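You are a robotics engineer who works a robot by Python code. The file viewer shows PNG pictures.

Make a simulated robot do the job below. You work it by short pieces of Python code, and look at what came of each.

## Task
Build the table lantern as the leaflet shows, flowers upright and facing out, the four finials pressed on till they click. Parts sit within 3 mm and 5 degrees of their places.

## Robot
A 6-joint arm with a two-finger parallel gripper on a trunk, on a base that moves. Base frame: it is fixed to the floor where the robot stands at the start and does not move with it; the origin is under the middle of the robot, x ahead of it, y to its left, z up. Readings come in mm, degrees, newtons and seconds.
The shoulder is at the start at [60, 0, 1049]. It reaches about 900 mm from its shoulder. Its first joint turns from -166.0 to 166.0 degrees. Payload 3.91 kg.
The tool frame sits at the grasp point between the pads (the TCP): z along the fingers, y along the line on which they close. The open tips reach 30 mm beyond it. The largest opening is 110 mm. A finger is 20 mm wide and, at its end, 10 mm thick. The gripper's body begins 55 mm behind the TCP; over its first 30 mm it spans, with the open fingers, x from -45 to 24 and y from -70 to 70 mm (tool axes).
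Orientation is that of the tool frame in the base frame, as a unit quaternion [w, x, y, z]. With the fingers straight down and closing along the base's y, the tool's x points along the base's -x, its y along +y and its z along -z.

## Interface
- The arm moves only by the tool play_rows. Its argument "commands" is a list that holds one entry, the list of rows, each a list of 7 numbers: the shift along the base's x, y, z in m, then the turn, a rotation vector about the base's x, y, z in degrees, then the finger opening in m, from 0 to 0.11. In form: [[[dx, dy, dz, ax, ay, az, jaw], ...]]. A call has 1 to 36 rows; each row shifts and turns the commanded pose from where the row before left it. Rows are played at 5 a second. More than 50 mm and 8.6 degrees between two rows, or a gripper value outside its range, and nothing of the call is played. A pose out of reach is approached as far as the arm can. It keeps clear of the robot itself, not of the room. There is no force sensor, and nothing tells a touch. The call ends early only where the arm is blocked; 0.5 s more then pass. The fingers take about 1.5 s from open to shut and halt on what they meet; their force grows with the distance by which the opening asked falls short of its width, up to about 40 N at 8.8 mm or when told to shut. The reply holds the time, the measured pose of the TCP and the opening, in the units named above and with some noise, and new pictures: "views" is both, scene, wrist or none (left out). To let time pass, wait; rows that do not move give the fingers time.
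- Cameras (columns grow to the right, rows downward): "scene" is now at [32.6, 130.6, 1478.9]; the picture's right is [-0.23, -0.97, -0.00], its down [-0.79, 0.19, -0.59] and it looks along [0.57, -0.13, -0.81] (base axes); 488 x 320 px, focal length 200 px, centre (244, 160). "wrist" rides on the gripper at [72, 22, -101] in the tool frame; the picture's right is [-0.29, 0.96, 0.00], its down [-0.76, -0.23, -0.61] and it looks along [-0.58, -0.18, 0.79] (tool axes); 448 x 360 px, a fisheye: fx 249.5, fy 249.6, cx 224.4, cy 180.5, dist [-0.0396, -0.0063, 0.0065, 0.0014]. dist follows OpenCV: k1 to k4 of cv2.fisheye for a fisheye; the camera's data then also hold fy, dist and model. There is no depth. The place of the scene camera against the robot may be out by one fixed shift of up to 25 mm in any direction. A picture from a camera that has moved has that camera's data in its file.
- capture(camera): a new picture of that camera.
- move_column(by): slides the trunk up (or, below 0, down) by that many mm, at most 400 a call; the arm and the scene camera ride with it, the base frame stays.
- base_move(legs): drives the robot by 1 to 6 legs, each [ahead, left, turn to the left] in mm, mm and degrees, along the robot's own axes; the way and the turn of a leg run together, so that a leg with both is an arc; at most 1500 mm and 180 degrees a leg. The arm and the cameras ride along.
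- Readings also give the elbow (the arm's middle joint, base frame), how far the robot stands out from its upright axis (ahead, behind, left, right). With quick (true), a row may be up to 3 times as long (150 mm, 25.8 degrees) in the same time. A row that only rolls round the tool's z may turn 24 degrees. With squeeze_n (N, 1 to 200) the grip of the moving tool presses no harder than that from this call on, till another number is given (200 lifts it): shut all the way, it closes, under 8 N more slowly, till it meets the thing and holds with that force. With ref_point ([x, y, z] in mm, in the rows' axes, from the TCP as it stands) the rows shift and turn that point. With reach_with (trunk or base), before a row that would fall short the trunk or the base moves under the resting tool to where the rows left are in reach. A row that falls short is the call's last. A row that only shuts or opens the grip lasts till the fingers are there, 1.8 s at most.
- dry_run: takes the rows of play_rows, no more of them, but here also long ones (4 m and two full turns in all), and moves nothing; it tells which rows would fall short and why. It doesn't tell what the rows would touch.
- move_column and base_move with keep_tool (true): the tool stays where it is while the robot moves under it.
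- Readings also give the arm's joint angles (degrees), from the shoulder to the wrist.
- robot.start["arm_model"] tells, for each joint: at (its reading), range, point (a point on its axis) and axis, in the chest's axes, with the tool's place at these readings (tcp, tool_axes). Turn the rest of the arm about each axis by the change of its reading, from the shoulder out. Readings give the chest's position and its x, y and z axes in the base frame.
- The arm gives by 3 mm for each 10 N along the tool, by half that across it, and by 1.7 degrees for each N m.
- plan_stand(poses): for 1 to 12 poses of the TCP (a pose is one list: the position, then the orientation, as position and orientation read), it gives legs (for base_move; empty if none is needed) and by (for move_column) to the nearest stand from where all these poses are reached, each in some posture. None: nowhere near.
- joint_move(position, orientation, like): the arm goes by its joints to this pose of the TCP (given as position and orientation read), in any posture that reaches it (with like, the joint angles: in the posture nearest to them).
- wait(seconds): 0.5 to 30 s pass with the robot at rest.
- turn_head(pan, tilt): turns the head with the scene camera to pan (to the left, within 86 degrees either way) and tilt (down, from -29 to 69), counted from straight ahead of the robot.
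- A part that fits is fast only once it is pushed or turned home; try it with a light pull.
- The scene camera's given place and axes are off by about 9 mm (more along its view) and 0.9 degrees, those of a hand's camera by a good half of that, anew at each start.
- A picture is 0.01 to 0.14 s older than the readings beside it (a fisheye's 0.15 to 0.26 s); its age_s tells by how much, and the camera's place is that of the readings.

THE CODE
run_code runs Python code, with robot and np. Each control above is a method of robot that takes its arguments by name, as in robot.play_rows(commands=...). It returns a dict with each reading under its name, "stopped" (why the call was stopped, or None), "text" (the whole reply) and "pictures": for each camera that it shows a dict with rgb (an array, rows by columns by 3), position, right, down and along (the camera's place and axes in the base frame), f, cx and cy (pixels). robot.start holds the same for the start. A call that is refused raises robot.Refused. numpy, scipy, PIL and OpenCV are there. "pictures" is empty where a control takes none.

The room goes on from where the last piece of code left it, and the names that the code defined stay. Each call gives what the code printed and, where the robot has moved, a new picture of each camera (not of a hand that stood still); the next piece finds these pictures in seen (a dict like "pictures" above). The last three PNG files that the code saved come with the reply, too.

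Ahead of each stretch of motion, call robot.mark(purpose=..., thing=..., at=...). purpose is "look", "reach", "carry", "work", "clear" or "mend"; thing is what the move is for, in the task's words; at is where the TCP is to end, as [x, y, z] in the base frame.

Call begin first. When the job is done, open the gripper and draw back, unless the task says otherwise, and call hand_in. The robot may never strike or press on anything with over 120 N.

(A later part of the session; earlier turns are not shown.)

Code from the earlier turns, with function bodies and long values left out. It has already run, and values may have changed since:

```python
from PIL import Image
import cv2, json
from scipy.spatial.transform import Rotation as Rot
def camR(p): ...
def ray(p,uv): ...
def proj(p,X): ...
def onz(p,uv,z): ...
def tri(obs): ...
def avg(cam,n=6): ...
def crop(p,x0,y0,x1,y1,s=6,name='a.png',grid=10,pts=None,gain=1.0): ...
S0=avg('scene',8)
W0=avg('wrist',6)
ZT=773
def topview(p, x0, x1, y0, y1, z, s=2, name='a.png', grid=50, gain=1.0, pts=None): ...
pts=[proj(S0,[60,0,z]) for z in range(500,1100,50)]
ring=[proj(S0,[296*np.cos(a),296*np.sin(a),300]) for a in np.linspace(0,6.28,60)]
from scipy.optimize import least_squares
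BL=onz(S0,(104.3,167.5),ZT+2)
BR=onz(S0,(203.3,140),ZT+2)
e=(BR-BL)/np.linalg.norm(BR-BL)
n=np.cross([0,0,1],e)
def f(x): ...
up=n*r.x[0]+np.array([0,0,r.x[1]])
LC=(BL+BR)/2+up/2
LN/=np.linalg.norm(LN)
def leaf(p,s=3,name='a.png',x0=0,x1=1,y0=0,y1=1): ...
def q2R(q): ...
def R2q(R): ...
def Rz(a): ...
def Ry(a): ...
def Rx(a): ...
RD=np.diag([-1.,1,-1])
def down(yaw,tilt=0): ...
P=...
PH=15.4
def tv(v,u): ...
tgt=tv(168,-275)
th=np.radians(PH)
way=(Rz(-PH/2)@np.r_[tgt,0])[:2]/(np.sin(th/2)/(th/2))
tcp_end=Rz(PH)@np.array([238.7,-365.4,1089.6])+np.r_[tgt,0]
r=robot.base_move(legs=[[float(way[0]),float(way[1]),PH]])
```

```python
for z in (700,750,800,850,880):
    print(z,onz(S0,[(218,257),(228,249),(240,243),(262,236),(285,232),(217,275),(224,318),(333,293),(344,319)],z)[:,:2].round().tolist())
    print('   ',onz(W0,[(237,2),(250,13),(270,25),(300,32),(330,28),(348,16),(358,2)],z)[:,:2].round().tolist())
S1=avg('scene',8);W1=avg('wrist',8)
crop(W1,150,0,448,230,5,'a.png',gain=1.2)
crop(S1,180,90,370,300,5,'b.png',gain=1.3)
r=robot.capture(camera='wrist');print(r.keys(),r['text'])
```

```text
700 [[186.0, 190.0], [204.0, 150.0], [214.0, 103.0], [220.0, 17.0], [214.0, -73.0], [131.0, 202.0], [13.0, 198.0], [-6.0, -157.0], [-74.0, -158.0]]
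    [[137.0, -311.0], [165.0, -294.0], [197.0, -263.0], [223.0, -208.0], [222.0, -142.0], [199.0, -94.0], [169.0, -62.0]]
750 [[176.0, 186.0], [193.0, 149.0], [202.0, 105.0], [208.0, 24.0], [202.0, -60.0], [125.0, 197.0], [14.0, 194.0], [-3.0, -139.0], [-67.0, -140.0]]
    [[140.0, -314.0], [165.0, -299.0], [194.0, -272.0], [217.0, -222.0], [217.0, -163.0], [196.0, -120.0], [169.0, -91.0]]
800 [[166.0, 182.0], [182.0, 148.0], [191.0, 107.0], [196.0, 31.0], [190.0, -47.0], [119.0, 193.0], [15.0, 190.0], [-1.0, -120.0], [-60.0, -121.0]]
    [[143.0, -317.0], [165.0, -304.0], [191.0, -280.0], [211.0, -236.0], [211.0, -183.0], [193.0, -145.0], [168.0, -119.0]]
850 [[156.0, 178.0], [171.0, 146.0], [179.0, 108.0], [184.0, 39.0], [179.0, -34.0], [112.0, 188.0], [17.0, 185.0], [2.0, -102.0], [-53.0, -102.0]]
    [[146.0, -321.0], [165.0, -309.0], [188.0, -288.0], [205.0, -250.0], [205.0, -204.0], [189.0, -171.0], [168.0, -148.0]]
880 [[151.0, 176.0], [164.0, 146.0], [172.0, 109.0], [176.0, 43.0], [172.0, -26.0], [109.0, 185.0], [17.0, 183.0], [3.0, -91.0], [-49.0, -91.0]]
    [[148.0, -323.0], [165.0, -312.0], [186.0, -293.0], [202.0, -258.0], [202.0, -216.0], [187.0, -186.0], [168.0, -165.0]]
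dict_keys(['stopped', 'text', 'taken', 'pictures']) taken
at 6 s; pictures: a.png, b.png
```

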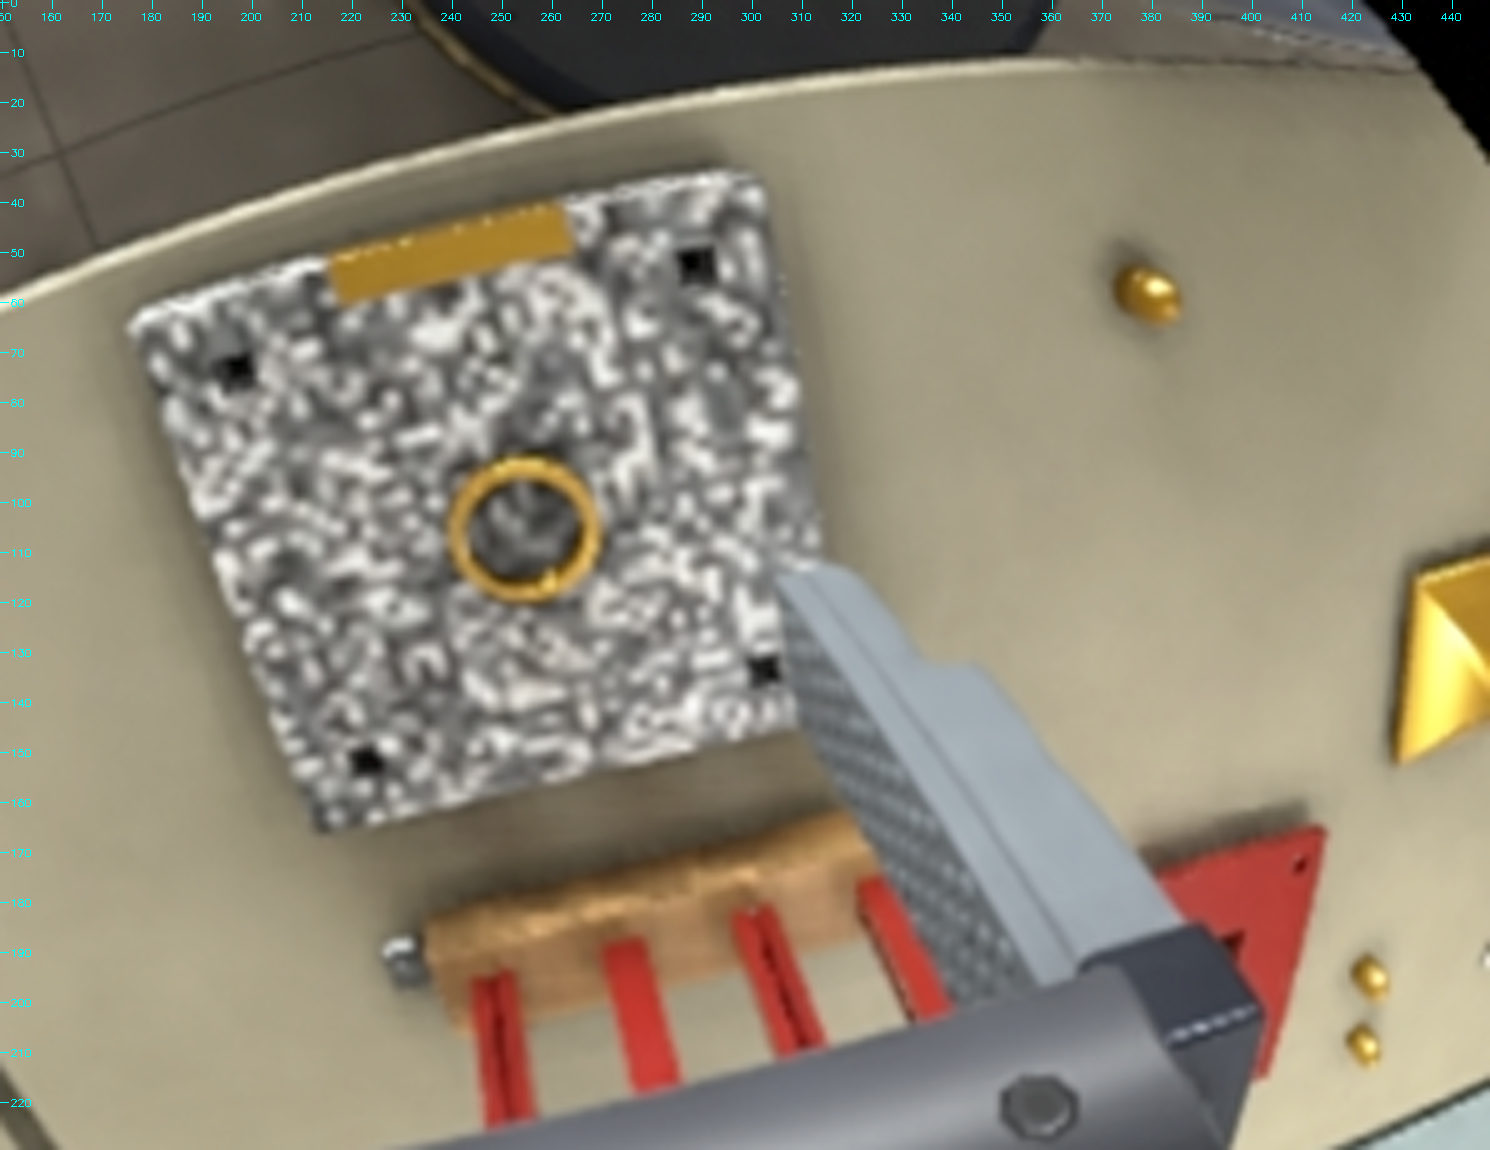

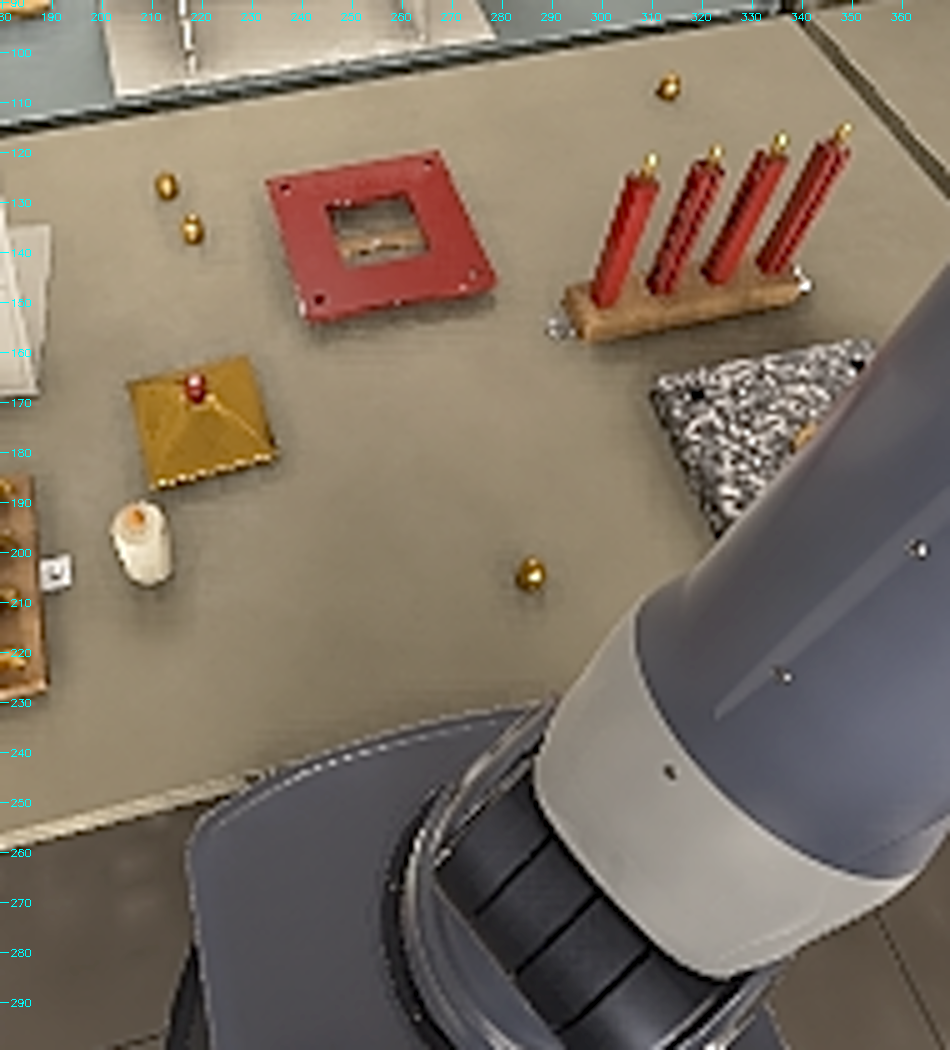

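```python
ps=[robot.capture(camera='wrist')['pictures']['wrist'] for i in range(6)]
print(np.array([np.r_[p['position'],p['along']*1000,p['right']*1000] for p in ps]))
print(np.std([p['rgb'].astype(float) for p in ps],0).mean())
Rt=q2R(robot.start['orientation']);p=robot.start['pictures']['wrist']
print(Rt.T@(p['position']-robot.start['position']));print((Rt.T@camR(p)).round(4).tolist())
from scipy.spatial.transform import Slerp
class St: pass
C=St(); C.p=np.array([551.9,-503.3,1089.8]); C.R=Rz(15.16)@RD; C.j=110.; C.last=None
def plan(wps,v=230.,w=38.,acc=500.,jv=70.):
    # wps: dicts p,R,j,r(blend radius),v(max speed on the leg that leads to it)
    P=[C.p.copy()];Rs=[C.R];J=[C.j];V=[v];B=[0]
    for k in wps:
        P.append(np.array(k.get('p',P[-1]),float));Rs.append(k.get('R',Rs[-1]));J.append(k.get('j',J[-1]));V.append(k.get('v',v));B.append(k.get('r',25))
    n=len(P)-1;P=np.array(P);L=np.linalg.norm(np.diff(P,axis=0),axis=1)
    fr=lambda i,r:(min(r/L[i],0.5) if L[i]>1e-6 else 0)
    T=np.concatenate([np.linspace(i,i+1,200,endpoint=False) for i in range(n)]+[[n]])
    X=np.stack([np.interp(T,range(n+1),P[:,k]) for k in range(3)],1)
    for i in range(1,n):
        a,b=fr(i-1,B[i]),fr(i,B[i])
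        if a>0 and b>0:
            m=(T>=i-a)&(T<=i+b);s=np.where(T[m]<i,(T[m]-i+a)/a*.5,.5+(T[m]-i)/b*.5)[:,None]
            A_=P[i]+(P[i-1]-P[i])*a;B_=P[i]+(P[i+1]-P[i])*b
            X[m]=(1-s)**2*A_+2*s*(1-s)*P[i]+s*s*B_
    sl=Slerp(range(n+1),Rot.from_matrix(Rs));RR=sl(T);JJ=np.interp(T,range(n+1),J)
    vv=np.array(V)[np.minimum(T[:-1].astype(int)+1,n)]
    ds=np.linalg.norm(np.diff(X,axis=0),axis=1);da=np.degrees((RR[1:]*RR[:-1].inv()).magnitude());dj=np.abs(np.diff(JJ))
    de=np.maximum.reduce([ds,da*v/w,dj*v/jv,np.full_like(ds,1e-6)])
    lim=np.minimum(v,vv*de/np.maximum(ds,1e-9))
    sp=np.r_[0,np.minimum(lim[1:],lim[:-1]),0]
    for i in range(1,len(sp)): sp[i]=min(sp[i],np.sqrt(sp[i-1]**2+2*acc*de[i-1]))
    for i in range(len(sp)-2,-1,-1): sp[i]=min(sp[i],np.sqrt(sp[i+1]**2+2*acc*de[i]))
    t=np.r_[0,np.cumsum(2*de/(sp[1:]+sp[:-1]))];N=max(1,int(np.ceil(t[-1]/.2)))
    ts=np.linspace(0,t[-1],N+1);Ts=np.clip(np.interp(ts,t,T),0,n)
    Xs=np.stack([np.interp(ts,t,X[:,k]) for k in range(3)],1);Rr=sl(Ts);Js=np.interp(Ts,range(n+1),J)
    rows=[[*((Xs[i+1]-Xs[i])/1000).tolist(),*np.degrees((Rr[i+1]*Rr[i].inv()).as_rotvec()).tolist(),float(np.clip(Js[i+1],0,110)/1000)] for i in range(N)]
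    return rows,Xs[1:],Rr[1:],Js[1:]
def rep(r):
    Rm=q2R(r['orientation']);e=np.degrees(Rot.from_matrix(Rm@C.R.T).as_rotvec())
    print('t',r['clock'],'pos',r['position'],'err',np.array(r['position'])-C.p,'rot err',e,'gap',r['finger_gap'],'J',r['joint angles'],'chest z',r['chest position'][2],'STOP' if r['stopped'] else '',r['stopped'] or '')
def go(*wps,dry=False,sq=None,**kw):
    rows,Xs,Rr,Js=plan(wps,**kw)
    if dry:
        k=int(np.ceil(len(rows)/36)); idx=sorted(set(list(range(k-1,len(rows),k))+[len(rows)-1]))[-36:]
        pp,RRp=C.p,Rot.from_matrix(C.R);rr=[]
        for i in idx:
            rr.append([*((Xs[i]-pp)/1000).tolist(),*np.degrees((Rr[i]*RRp.inv()).as_rotvec()).tolist(),float(Js[i]/1000)]);pp,RRp=Xs[i],Rr[i]
        print(len(rows),'rows;',robot.dry_run(commands=[rr])['text']);return
    for i in range(0,len(rows),36):
        a={} if sq is None else {'squeeze_n':sq}
        r=robot.play_rows(commands=[rows[i:i+36]],**a);k=min(i+36,len(rows))-1
        C.p,C.R,C.j,C.last=Xs[k].copy(),Rr[k].as_matrix(),float(Js[k]),r
        if r['stopped']:
            rep(r);print(r['text']);C.p=np.array(r['position'],float);C.R=q2R(r['orientation']);raise RuntimeError('stopped')
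    rep(r);return r
def grip(j,sq=None):
    a={} if sq is None else {'squeeze_n':sq}
    r=robot.play_rows(commands=[[[0,0,0,0,0,0,j/1000]]],**a);C.j=j;C.last=r;rep(r);return r
def mark(pu,th,at): robot.mark(purpose=pu,thing=th,at=[round(float(x),1) for x in at])
go(dict(p=[580,40,1065],R=down(16,12),r=150),dict(p=[685,302,1042],R=down(18,43)),dry=True)
```

```text
[[ 475.7 -501.2 1190.5  606.7  -18.1 -794.8   29.6  999.6   -0.2]
 [ 475.7 -501.2 1190.5  606.7  -18.1 -794.8   29.6  999.6   -0.2]
 [ 475.7 -501.2 1190.5  606.7  -18.1 -794.8   29.6  999.6   -0.2]
 [ 475.7 -501.2 1190.5  606.7  -18.1 -794.8   29.6  999.6   -0.2]
 [ 475.7 -501.2 1190.5  606.7  -18.1 -794.8   29.6  999.6   -0.2]
 [ 475.7 -501.2 1190.5  606.7  -18.1 -794.8   29.6  999.6   -0.2]]
1.7895004046381704
[  72.4   21.2 -100.6]
[[-0.2902, -0.7592, -0.5825], [0.957, -0.2306, -0.1761], [-0.0006, -0.6086, 0.7935]]
21 rows; every row is in reach
at 6 s; pictures: scene, wrist
```

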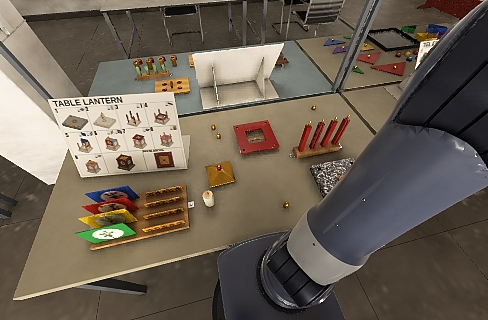

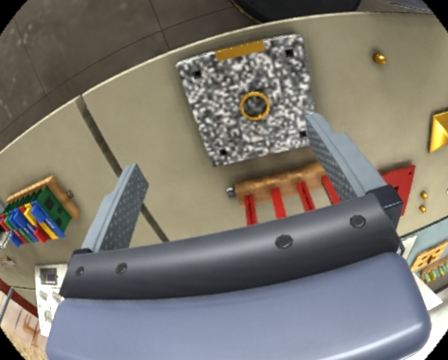

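```python
mark('look','leaflet',[685,302,1042])
r=go(dict(p=[620,-40,1070],R=down(16,18),r=200),dict(p=[685,302,1042],R=down(18,43)))
W2=avg('wrist',10);S2=avg('scene',8)
leaf(W2,3.4,'a.png')
crop(W2,0,0,448,300,3,'b.png',grid=20)
```

```text
t 11.7 pos [684.9, 300.8, 1041.0] err [-0.1 -1.2 -1. ] rot err [ 0.09  0.27 -0.14] gap 109.9 J [-44.2, 42.3, 0.0, 68.2, -41.5, 42.7, 66.1] chest z 1048.7
at 12 s; pictures: scene, wrist, a.png, b.png
```

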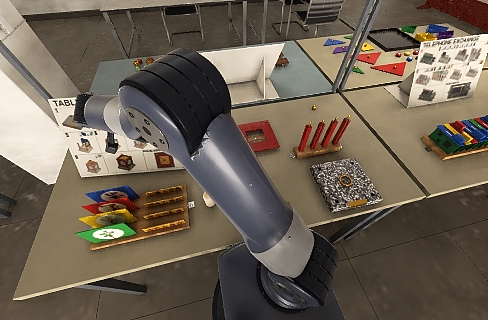

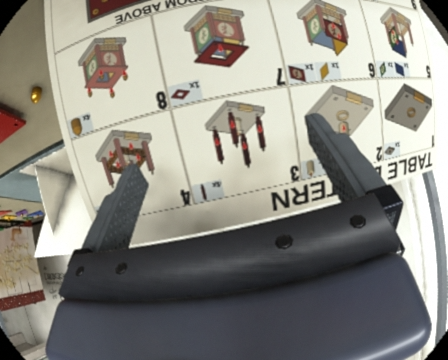

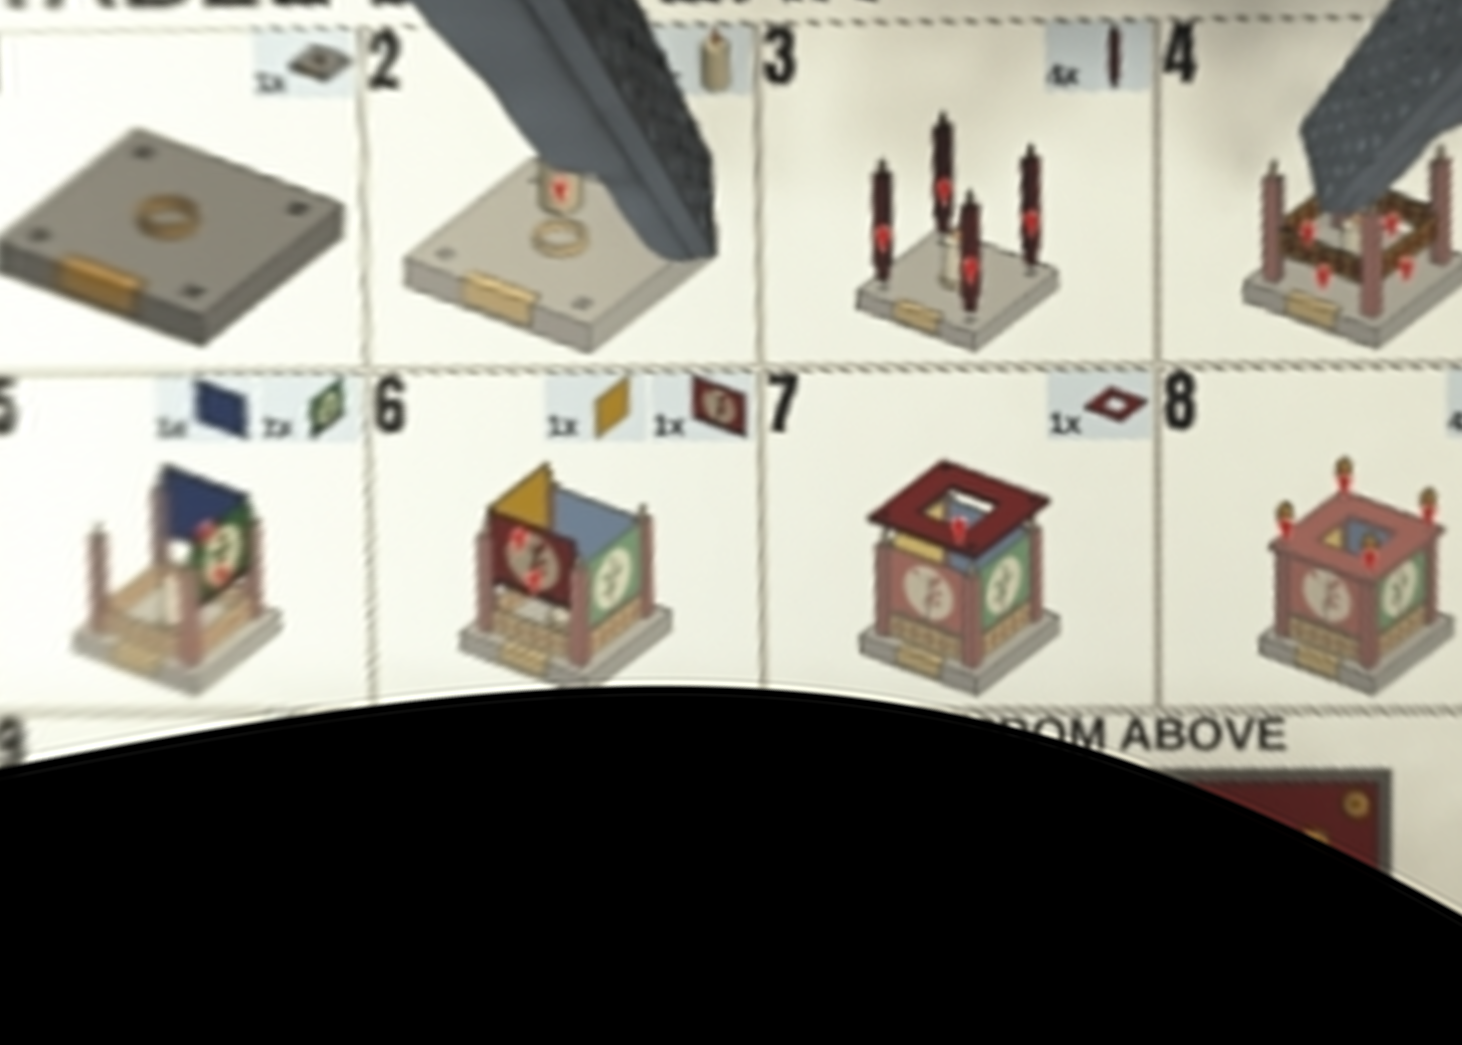

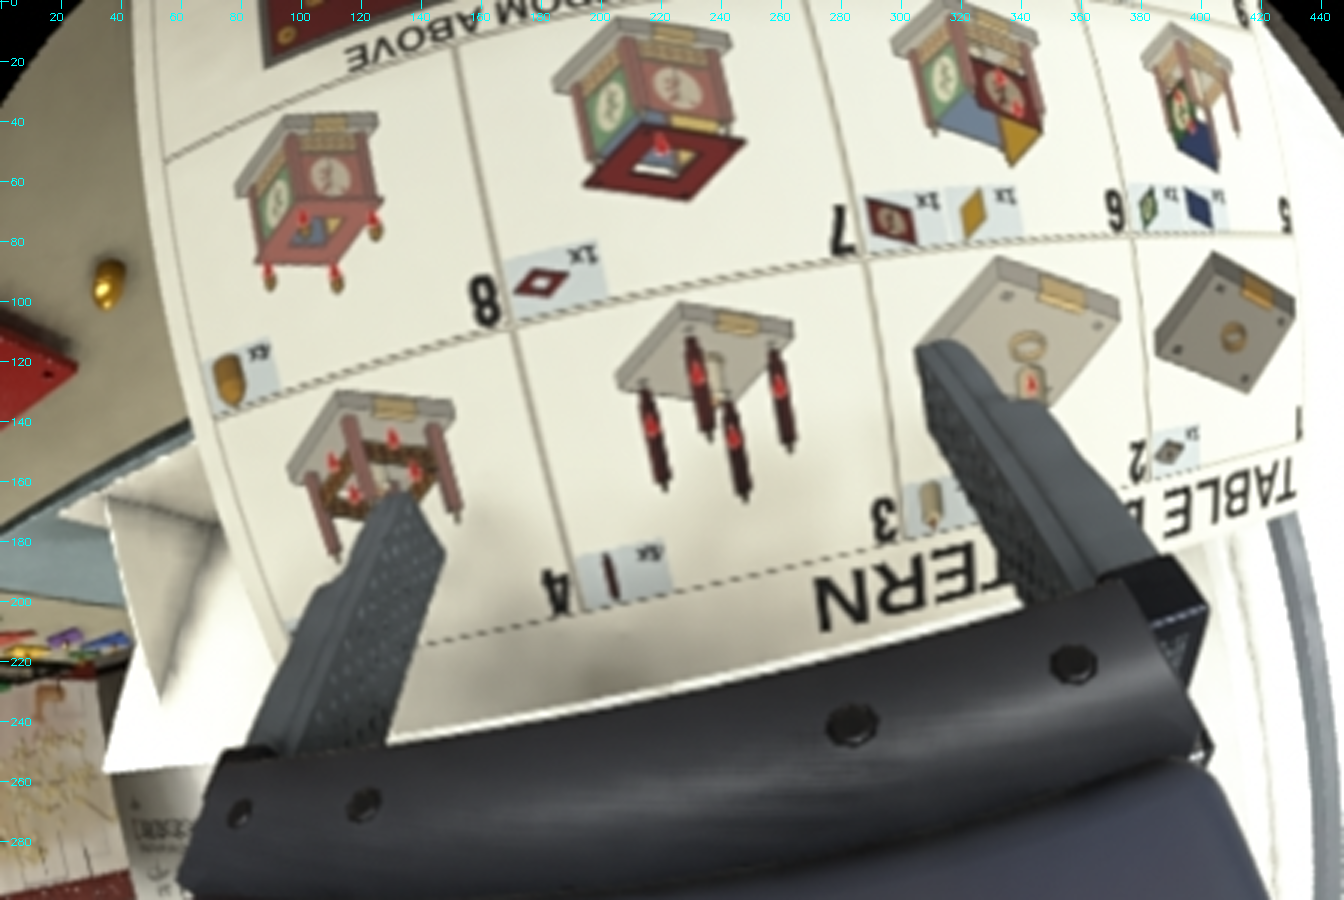

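```python
print(tri([(S0,(233,150)),(S1,(207.5,193)),(W0,(437,171))]))
mark('reach','candle',[528,58,840])
r=go(dict(p=[600,160,1020],R=down(16,15),r=100),dict(p=[528,58,935],R=down(15,0)))
W3=avg('wrist',8);S3=avg('scene',6)
crop(W3,0,0,448,260,3,'a.png',grid=20)
```

```text
(array([528.36,  58.41, 855.08]), [array([0.1, 0.1]), array([-0.2, -0.1]), array([-0.1, -0. ])])
t 14.8 pos [526.6, 58.2, 935.0] err [-1.4  0.2  0. ] rot err [-0.24  0.08 -0.18] gap 109.9 J [-31.3, 25.2, 0.0, 107.7, -0.1, 47.2, 31.6] chest z 1048.7
at 15 s; pictures: scene, wrist, a.png
```

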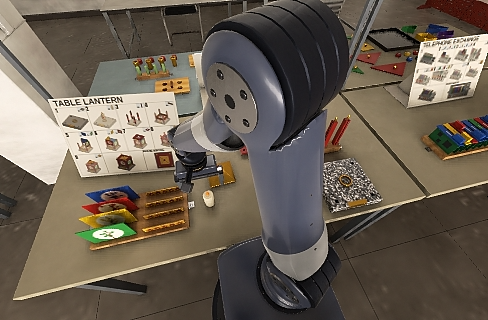

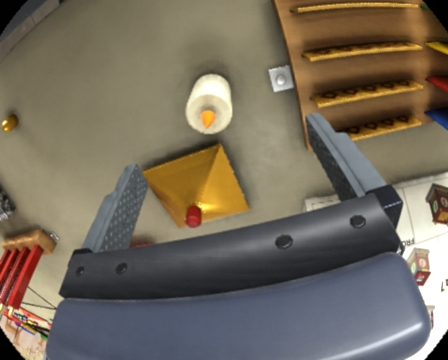

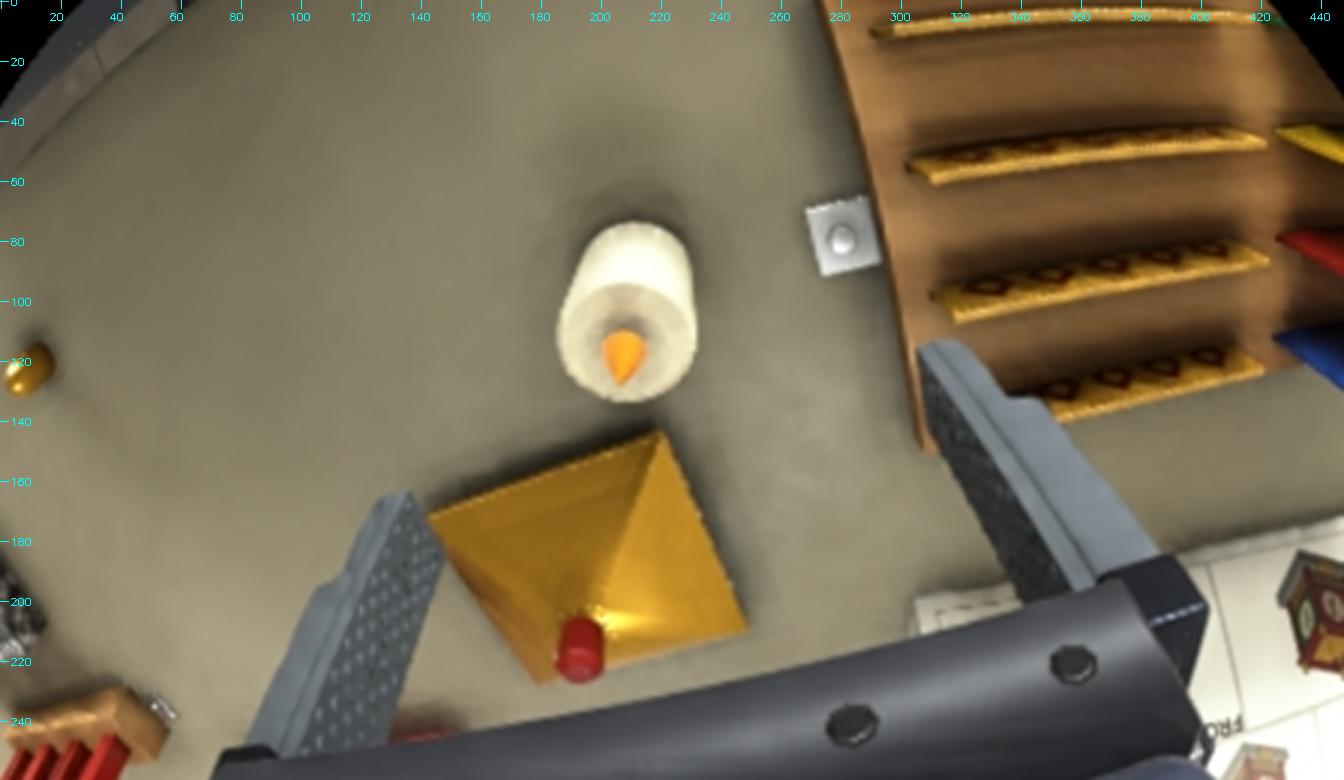

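```python
RC=camR(robot.start['pictures']['wrist']);RC=RD.T@RC
U,_,Vt=np.linalg.svd(RC);RC=U@Vt
PC=np.array([72.3,21.8,-100.8])
def toolpose(p):
    R=camR(p)@RC.T;U,_,Vt=np.linalg.svd(R);R=U@Vt
    return p['position']-R@PC,R
for p,c,Rc_ in((W0,[238.7,-365.4,1089.6],RD),(W1,[551.9,-503.3,1089.8],down(15.16)),(W2,[685,302,1042],down(18,43)),(W3,[528,58,935],down(15))):
    t,R=toolpose(p);print(t,t-c,R.T@(t-c),np.degrees(Rot.from_matrix(R@Rc_.T).as_rotvec()))
t,R=toolpose(W3)
tp=np.array([[x,y,z] for x in(-10,0,10) for y in(-65,-55,55,65) for z in(30,20,10,0,-10,-20,-30)],float)
uv=proj(W3,t+tp@R.T)
a=crop(W2,80,145,170,255,8,None,pts=uv,gain=1.5);b=crop(W2,290,100,380,210,8,None,pts=uv,gain=1.5)
Image.fromarray(np.hstack([a,b])).save('a.png')
a=crop(W1,80,145,170,255,8,None);b=crop(W0,290,100,380,210,8,None)
Image.fromarray(np.hstack([a,b])).save('b.png')
crop(W3,130,55,300,235,6,'c.png')
```

```text
[ 238.6 -366.  1089.4] [-0.1 -0.6 -0.2] [ 0.1 -0.6  0.2] [0. 0. 0.]
[ 550.98 -503.39 1089.55] [-0.92 -0.09 -0.25] [0.91 0.15 0.26] [-0.04  0.12  0.01]
[ 684.31  301.5  1040.62] [-0.69 -0.5  -1.38] [ 1.53 -0.27  0.46] [ 0.09  0.28 -0.09]
[526.65  59.65 934.12] [-1.35  1.65 -0.88] [0.88 1.95 0.88] [-0.29  0.07 -0.08]
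at 15 s; pictures: a.png, b.png, c.png
```

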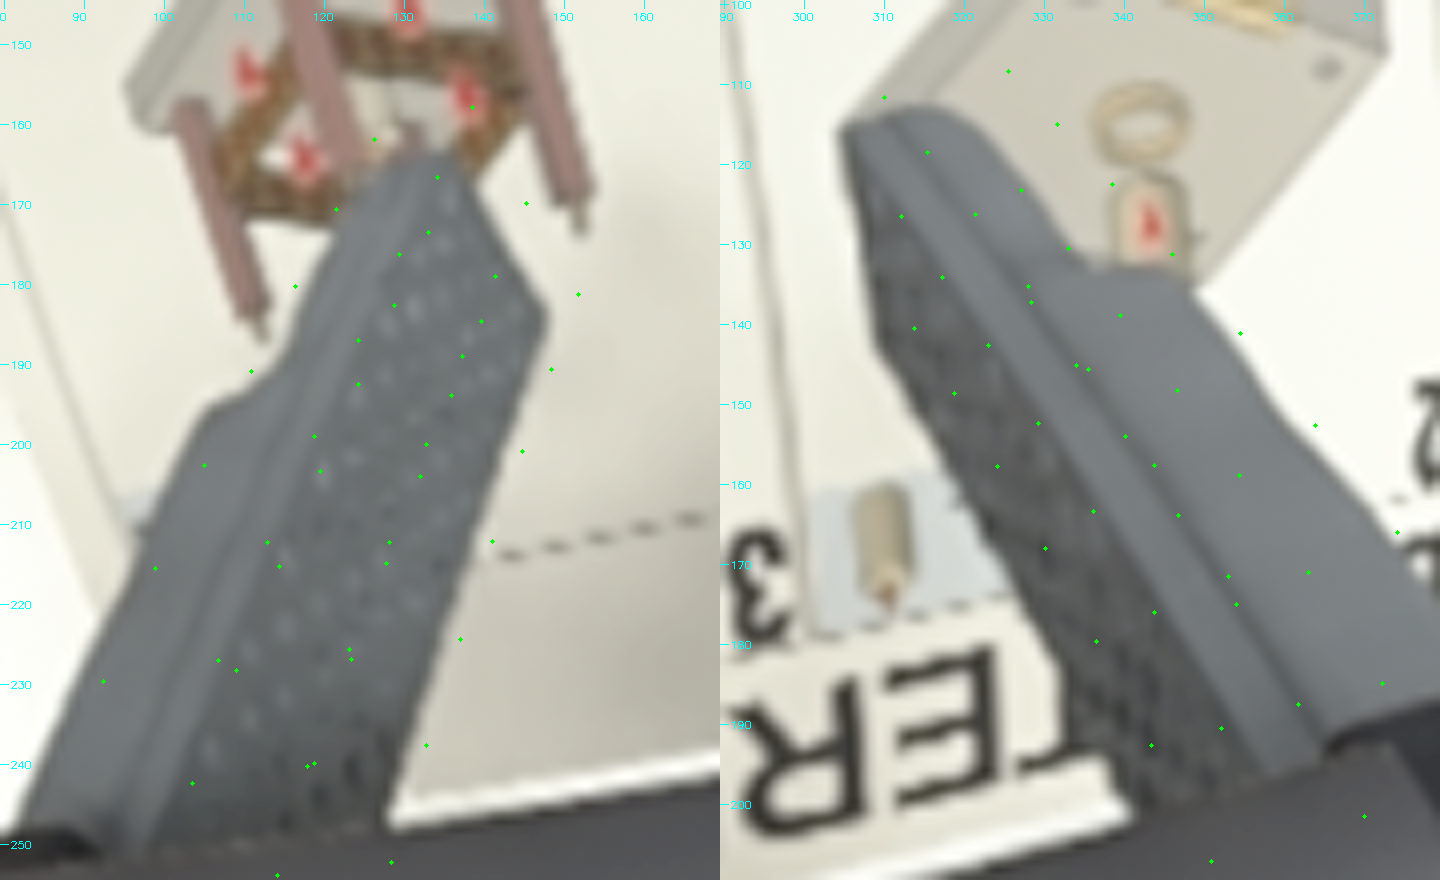

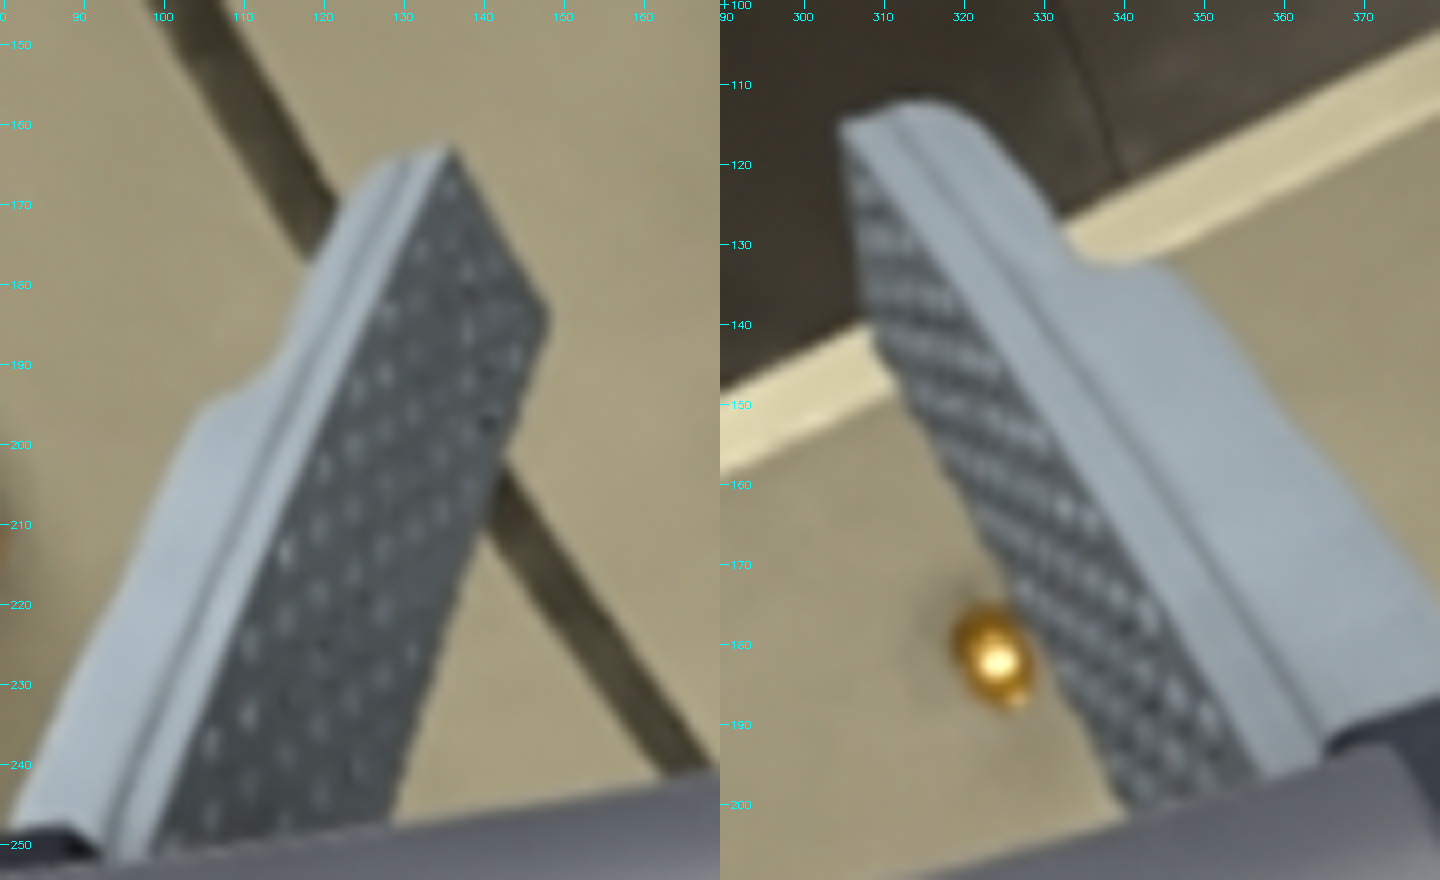

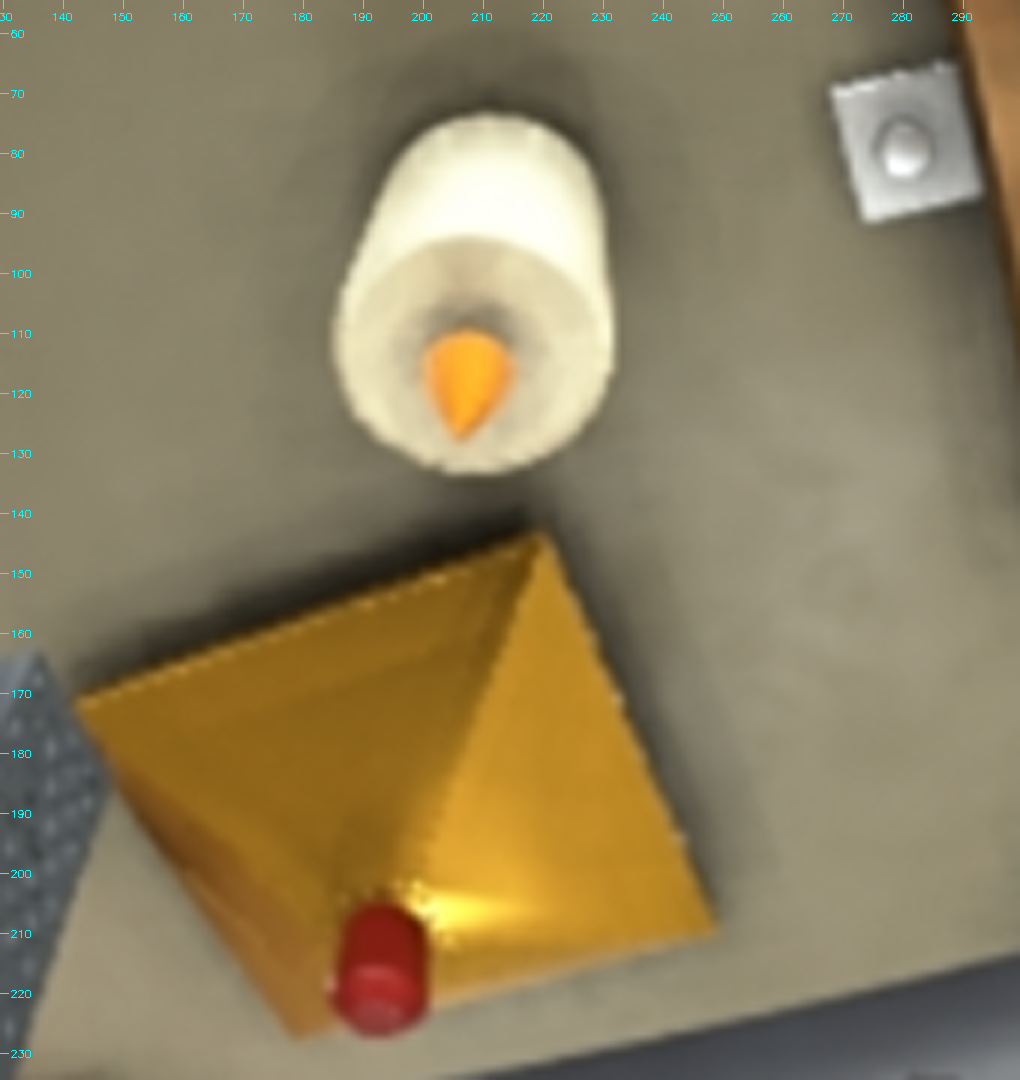

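```python
CAL=np.zeros(6)
def mount(cal): return PC+cal[:3], Rot.from_rotvec(np.radians(cal[3:6])).as_matrix()@RC
def mk(p,t,R,cal=None):
    pc,rc=mount(CAL if cal is None else cal);q=dict(p);M=R@rc
    q.update(position=t+R@pc,right=M[:,0],down=M[:,1],along=M[:,2],t=t,R=R);return q
def fix(p,cal=None,d=None):
    t,R=p['raw'] if 'raw' in p else toolpose(p)
    raw=(t,R)
    if d is not None: t=t+d[:3];R=Rot.from_rotvec(np.radians(d[3:])).as_matrix()@R
    q=mk(p,t,R,cal);q['raw']=raw;return q
def tcam(p,cal=None): return mk(p,np.zeros(3),np.eye(3),cal)
def linedist(p,A,B,uv):
    n=np.cross(A-p['position'],B-p['position']);n/=np.linalg.norm(n);return ray(p,uv)@n*250
def finger_res(cal,hw,zt):
    c=tcam(W0,cal);g=54.95
    r=[proj(c,[hw,-g,zt])-(136,162.6),proj(c,[-hw,-g,zt])-(148.3,183.8),proj(c,[hw,g,zt])-(304.3,115.3),proj(c,[-hw,g,zt])-(308.3,142)]
    for x,y,uv in((hw,-g,(98.5,251)),(-hw,-g,(128.3,247.5)),(hw,g,(357.5,196)),(-hw,g,(340.5,201.5))):
        r.append(linedist(c,np.array([x,y,30.]),np.array([x,y,-30.]),uv))
    return np.concatenate(r)
pics={'W0':W0,'W1':W1,'W2':W2,'W3':W3}
obs={'flame':{'W3':(206.3,128),'W0':(440.3,175.3)},'capNL':{'W3':(220.3,143),'W0':(420.7,173.2)},'capNR':{'W3':(142,171.5),'W1':(433.5,115)},'capFR':{'W3':(179.5,228),'W1':(429.3,152.5)},
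 'fin1':{'W0':(324,182.3),'W1':(379.3,58.3),'W3':(10.5,122.5)},'fin3':{'W2':(36,94),'W1':(424,195)},'roofh':{'W2':(16,124),'W1':(410,172)}}
del obs['fin3'],obs['roofh']
def BA(pics,obs,sp=.5,sr=.1,verbose=True,extra=None):
    pn=list(pics);on=list(obs);X0=np.array([tri([(fix(pics[k]),uv) for k,uv in obs[o].items()])[0] for o in on])
    idx={k:[(i,obs[o][k]) for i,o in enumerate(on) if k in obs[o]] for k in pn}
    def f(x):
        cal=x[:6];d=x[8:8+6*len(pn)].reshape(-1,6);X=x[8+6*len(pn):].reshape(-1,3)
        r=[finger_res(cal,x[6],x[7])/.5,cal[:3]/3.5,cal[3:]/.4,[(x[6]-9.5)/1,(x[7]-30)/.5],(d[:,:3]/sp).ravel(),(d[:,3:]/sr).ravel()]
        for j,k in enumerate(pn):
            if idx[k]: r.append(((proj(fix(pics[k],cal,d[j]),X[[i for i,_ in idx[k]]])-np.array([u for _,u in idx[k]]))/.5).ravel())
        return np.concatenate(r)
    s=least_squares(f,np.r_[CAL,9.5,30,np.zeros(6*len(pn)),X0.ravel()],loss='soft_l1',f_scale=2)
    cov=np.linalg.inv(s.jac.T@s.jac);x=s.x
    D=dict(zip(pn,x[8:8+6*len(pn)].reshape(-1,6)));X=dict(zip(on,x[8+6*len(pn):].reshape(-1,3)))
    print('cal',x[:8],'+-',np.sqrt(np.diag(cov))[:8],'rms',np.sqrt(np.mean(s.fun**2)));print('finger',finger_res(x[:6],x[6],x[7]))
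    if verbose:
        for k in D: print(k,D[k])
    return x[:6],D,X
CAL,D,X=BA(pics,obs);print(X)
w=fix(W3,d=D['W3'])
for z in(830,833,836,840):
    P=onz(w,[(185.3,112),(231.8,111),(208.5,93.6),(208.5,133.5)],z);print(z,P.mean(0),np.linalg.norm(P[0]-P[1]),np.linalg.norm(P[2]-P[3]))
```

```text
cal [ 1.76  2.82 -0.77 -0.51 -0.07  0.41  9.41 30.02] +- [0.41 0.42 0.74 0.15 0.2  0.13 0.14 0.5 ] rms 0.4098904566854568
finger [ 0.17 -0.01  0.45  0.26  0.04 -0.08  0.09 -0.01 -0.2  -0.28 -0.3   0.27]
W0 [-0.16  0.16 -0.1   0.02  0.05  0.05]
W1 [ 0.3  -0.04  0.02  0.   -0.06 -0.07]
W2 [-0.  0. -0.  0.  0. -0.]
W3 [-0.13 -0.12  0.08 -0.03  0.01 -0.01]
{'flame': array([519.65,  50.36, 884.22]), 'capNL': array([573.94,  56.25, 806.88]), 'capNR': array([605.92, -37.36, 806.48]), 'capFR': array([703.31,  -7.27, 807.03]), 'fin1': array([ 513.04, -227.12,  805.3 ])}
830 [530.04  48.18 830.  ] 41.09903278981955 38.74771890341451
833 [528.85  48.43 833.  ] 40.50006484048571 38.183018467478774
836 [527.67  48.67 836.  ] 39.90109689115186 37.618318031543204
840 [526.09  48.99 840.  ] 39.10247295870673 36.86538411696241
at 15 s; pictures: none, as the robot has not moved
```

```python
for z in(850,855,858,860):
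    P=onz(w,[(185.3,112),(231.8,111),(208.5,93.6),(208.5,133.5)],z);print(z,P.mean(0),np.linalg.norm(P[0]-P[1]),np.linalg.norm(P[2]-P[3]))
def circ(c,r,z,n=40): a=np.linspace(0,2*np.pi,n,endpoint=False);return np.stack([c[0]+r*np.cos(a),c[1]+r*np.sin(a),np.full(n,z)],1)
pts=np.vstack([circ((519.7,50.3),17.5,857),circ((519.7,50.3),17.5,797)])
a=crop(W3,170,60,250,145,10,None,pts=proj(w,pts));b=crop(W0,405,135,448,186,10,None,pts=proj(fix(W0,d=D['W0']),pts))
Image.fromarray(np.hstack([a,np.pad(b,((0,340),(0,0),(0,0)))])).save('a.png')
w1=fix(W1,d=D['W1'])
for z in(815,820,825): 
    H=onz(w1,[(197,73),(289,52.3),(302.5,133.7),(223,151.7),(254.7,105.3)],z);print(z,H[:,:2].tolist(),np.linalg.norm(H[:4]-np.roll(H[:4],1,0),axis=1))
print(tri([(w1,(176,65.3)),(fix(W0,d=D['W0']),(175.3,231))]))
```

```text
850 [522.14  49.8  850.  ] 37.10591312759391 34.98304933051048
855 [520.17  50.2  855.  ] 36.1076332120375 34.04188193728446
858 [518.98  50.45 858.  ] 35.50866526270366 33.47718150134889
860 [518.19  50.61 860.  ] 35.109353296481096 33.10071454405844
815 [[554.3616352896034, -540.1565089870223], [522.4223255936324, -400.2173172413213], [664.0956799040083, -366.74554400516433], [696.9649812888669, -506.5525655195789], [611.8296782054725, -452.4878013262977]] [146.51 143.54 145.57 143.62]
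820 [[553.2863550940654, -539.6081593020783], [521.7715342643528, -401.5288270653873], [661.5619812068892, -368.5019098767757], [693.9944336863587, -506.45082848844913], [609.9906199378452, -453.10461114778934]] [144.56 141.63 143.64 141.71]
825 [[552.2110748985274, -539.0598096171344], [521.1207429350733, -402.84033688945334], [659.0282825097702, -370.2582757483872], [691.0238860838506, -506.3490914573194], [608.1515616702178, -453.721420969281]] [142.61 139.72 141.7  139.8 ]
(array([ 537.48, -569.77,  822.98]), [array([-0.1, -0. ]), array([0.1, 0. ])])
at 15 s; pictures: a.png
```

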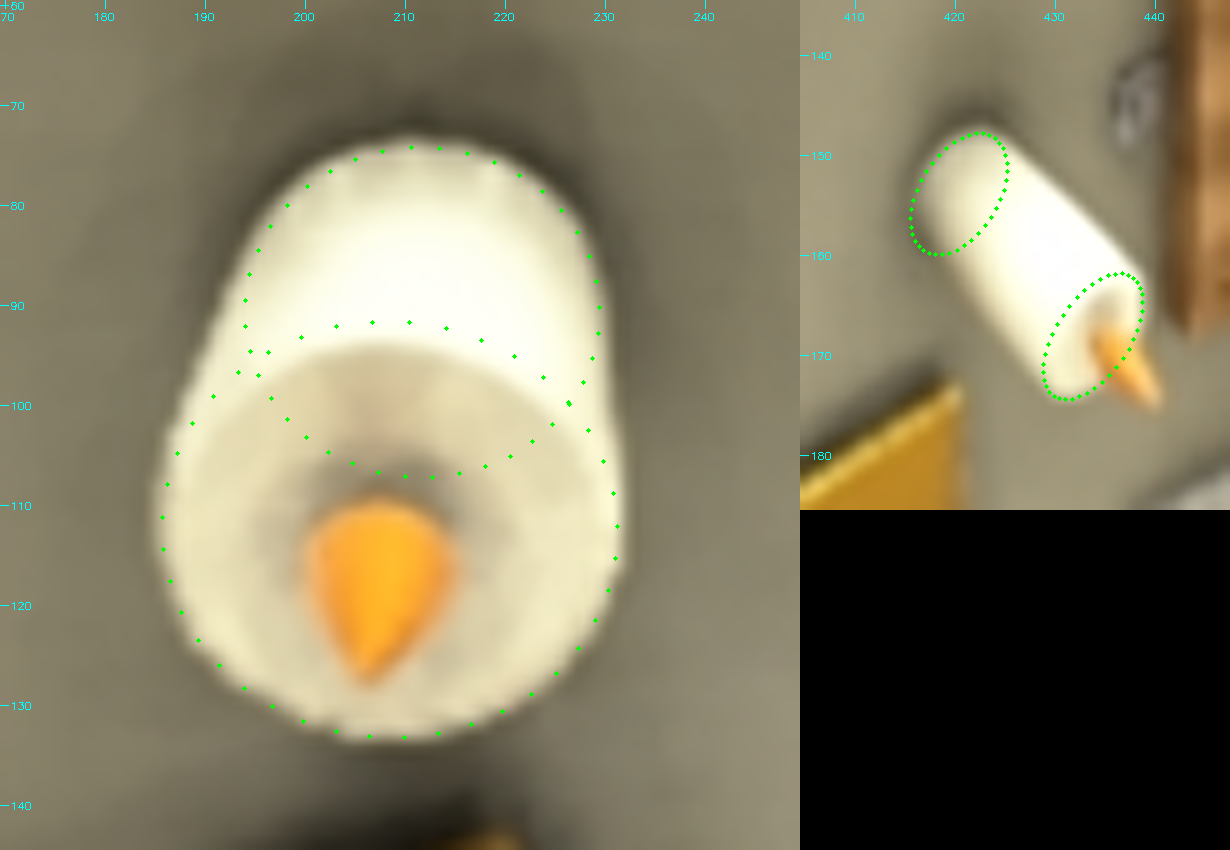

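```python
mark('reach','candle',[520,50.3,851])
r=go(dict(p=[520.3,50.1,890],j=70,r=30),dict(p=[520.3,50.1,851],j=54,v=120))
W4=avg('wrist',5)
r=grip(0,sq=25)
W5=avg('wrist',6)
a=crop(W4,140,70,320,250,4,None,pts=proj(fix(W4),pts));b=crop(W5,140,70,320,250,4,None,pts=proj(fix(W5),pts))
Image.fromarray(np.hstack([a,b])).save('a.png');print(toolpose(W4)[0],toolpose(W5)[0])
```

```text
t 17.2 pos [518.8, 50.0, 851.4] err [-1.5 -0.1  0.4] rot err [-0.26  0.2  -0.18] gap 54.3 J [-31.1, 36.5, 0.0, 112.1, 0.0, 31.6, 31.4] chest z 1048.7  
t 18.3 pos [518.7, 49.6, 851.5] err [-1.6 -0.5  0.5] rot err [ 0.01 -0.11 -0.18] gap 35.3 J [-31.1, 36.4, 0.0, 112.4, -0.1, 31.1, 31.5] chest z 1048.7  
[519.09  51.11 851.43] [517.76  49.18 850.6 ]
at 18 s; pictures: scene, wrist, a.png
```

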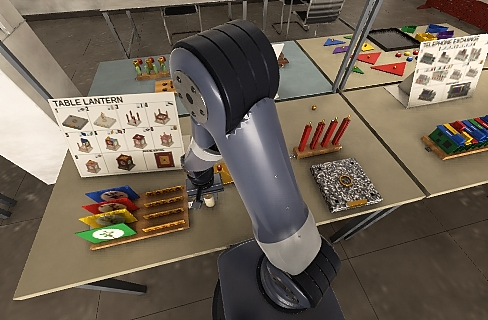

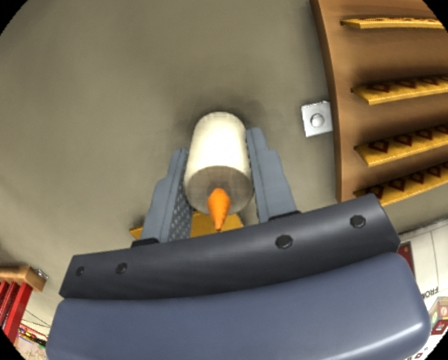

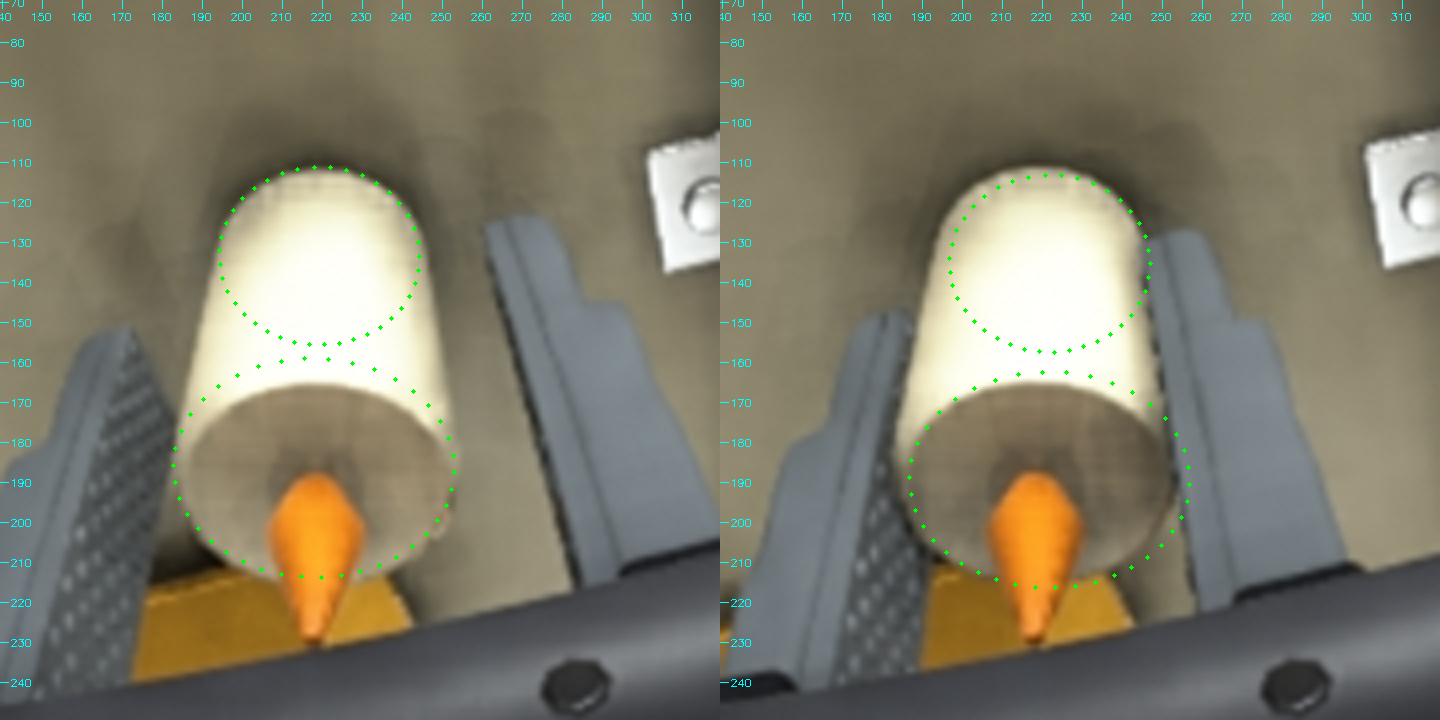

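```python
LOG=[]
def snap(name,n=6,scene=False):
    p=avg('wrist',n);t,R=toolpose(p);r=C.last
    p['cmd']=(C.p.copy(),C.R.copy());p['read']=(np.array(r['position'],float),q2R(r['orientation']));p['gap']=r['finger_gap'];p['cam']=(t,R)
    p['raw']=((t+p['read'][0])/2,Rot.from_matrix([R,p['read'][1]]).mean().as_matrix())
    ALL[name]=p;print(name,'cam-cmd',t-C.p,'read-cmd',p['read'][0]-C.p,np.degrees(Rot.from_matrix(R@C.R.T).as_rotvec()))
    return p
ALL=dict(pics);ALL['W4']=W4
snap('W5')
mark('carry','candle',[607,-454,876])
r=go(dict(p=[520.3,50.1,935],r=60),dict(p=[565,-200,955],r=150),dict(p=[607,-454,935],R=down(13.3)))
W6=snap('W6',8);S6=avg('scene',8)
crop(W6,40,0,400,250,4,'a.png');crop(S6,110,130,370,260,5,'b.png')
```

```text
W5 cam-cmd [-2.54 -0.92 -0.4 ] read-cmd [-1.6 -0.5  0.5] [-0.1   0.01 -0.07]
t 22.5 pos [606.2, -453.3, 935.4] err [-0.8  0.7  0.4] rot err [-0.1  -0.13  0.03] gap 35.3 J [53.5, 31.9, 0.0, 96.5, 0.0, 51.5, -51.6] chest z 1048.9  
W6 cam-cmd [-1.35  0.92  0.91] read-cmd [-0.8  0.7  0.4] [-0.04  0.07 -0.02]
at 22 s; pictures: scene, wrist, a.png, b.png
```

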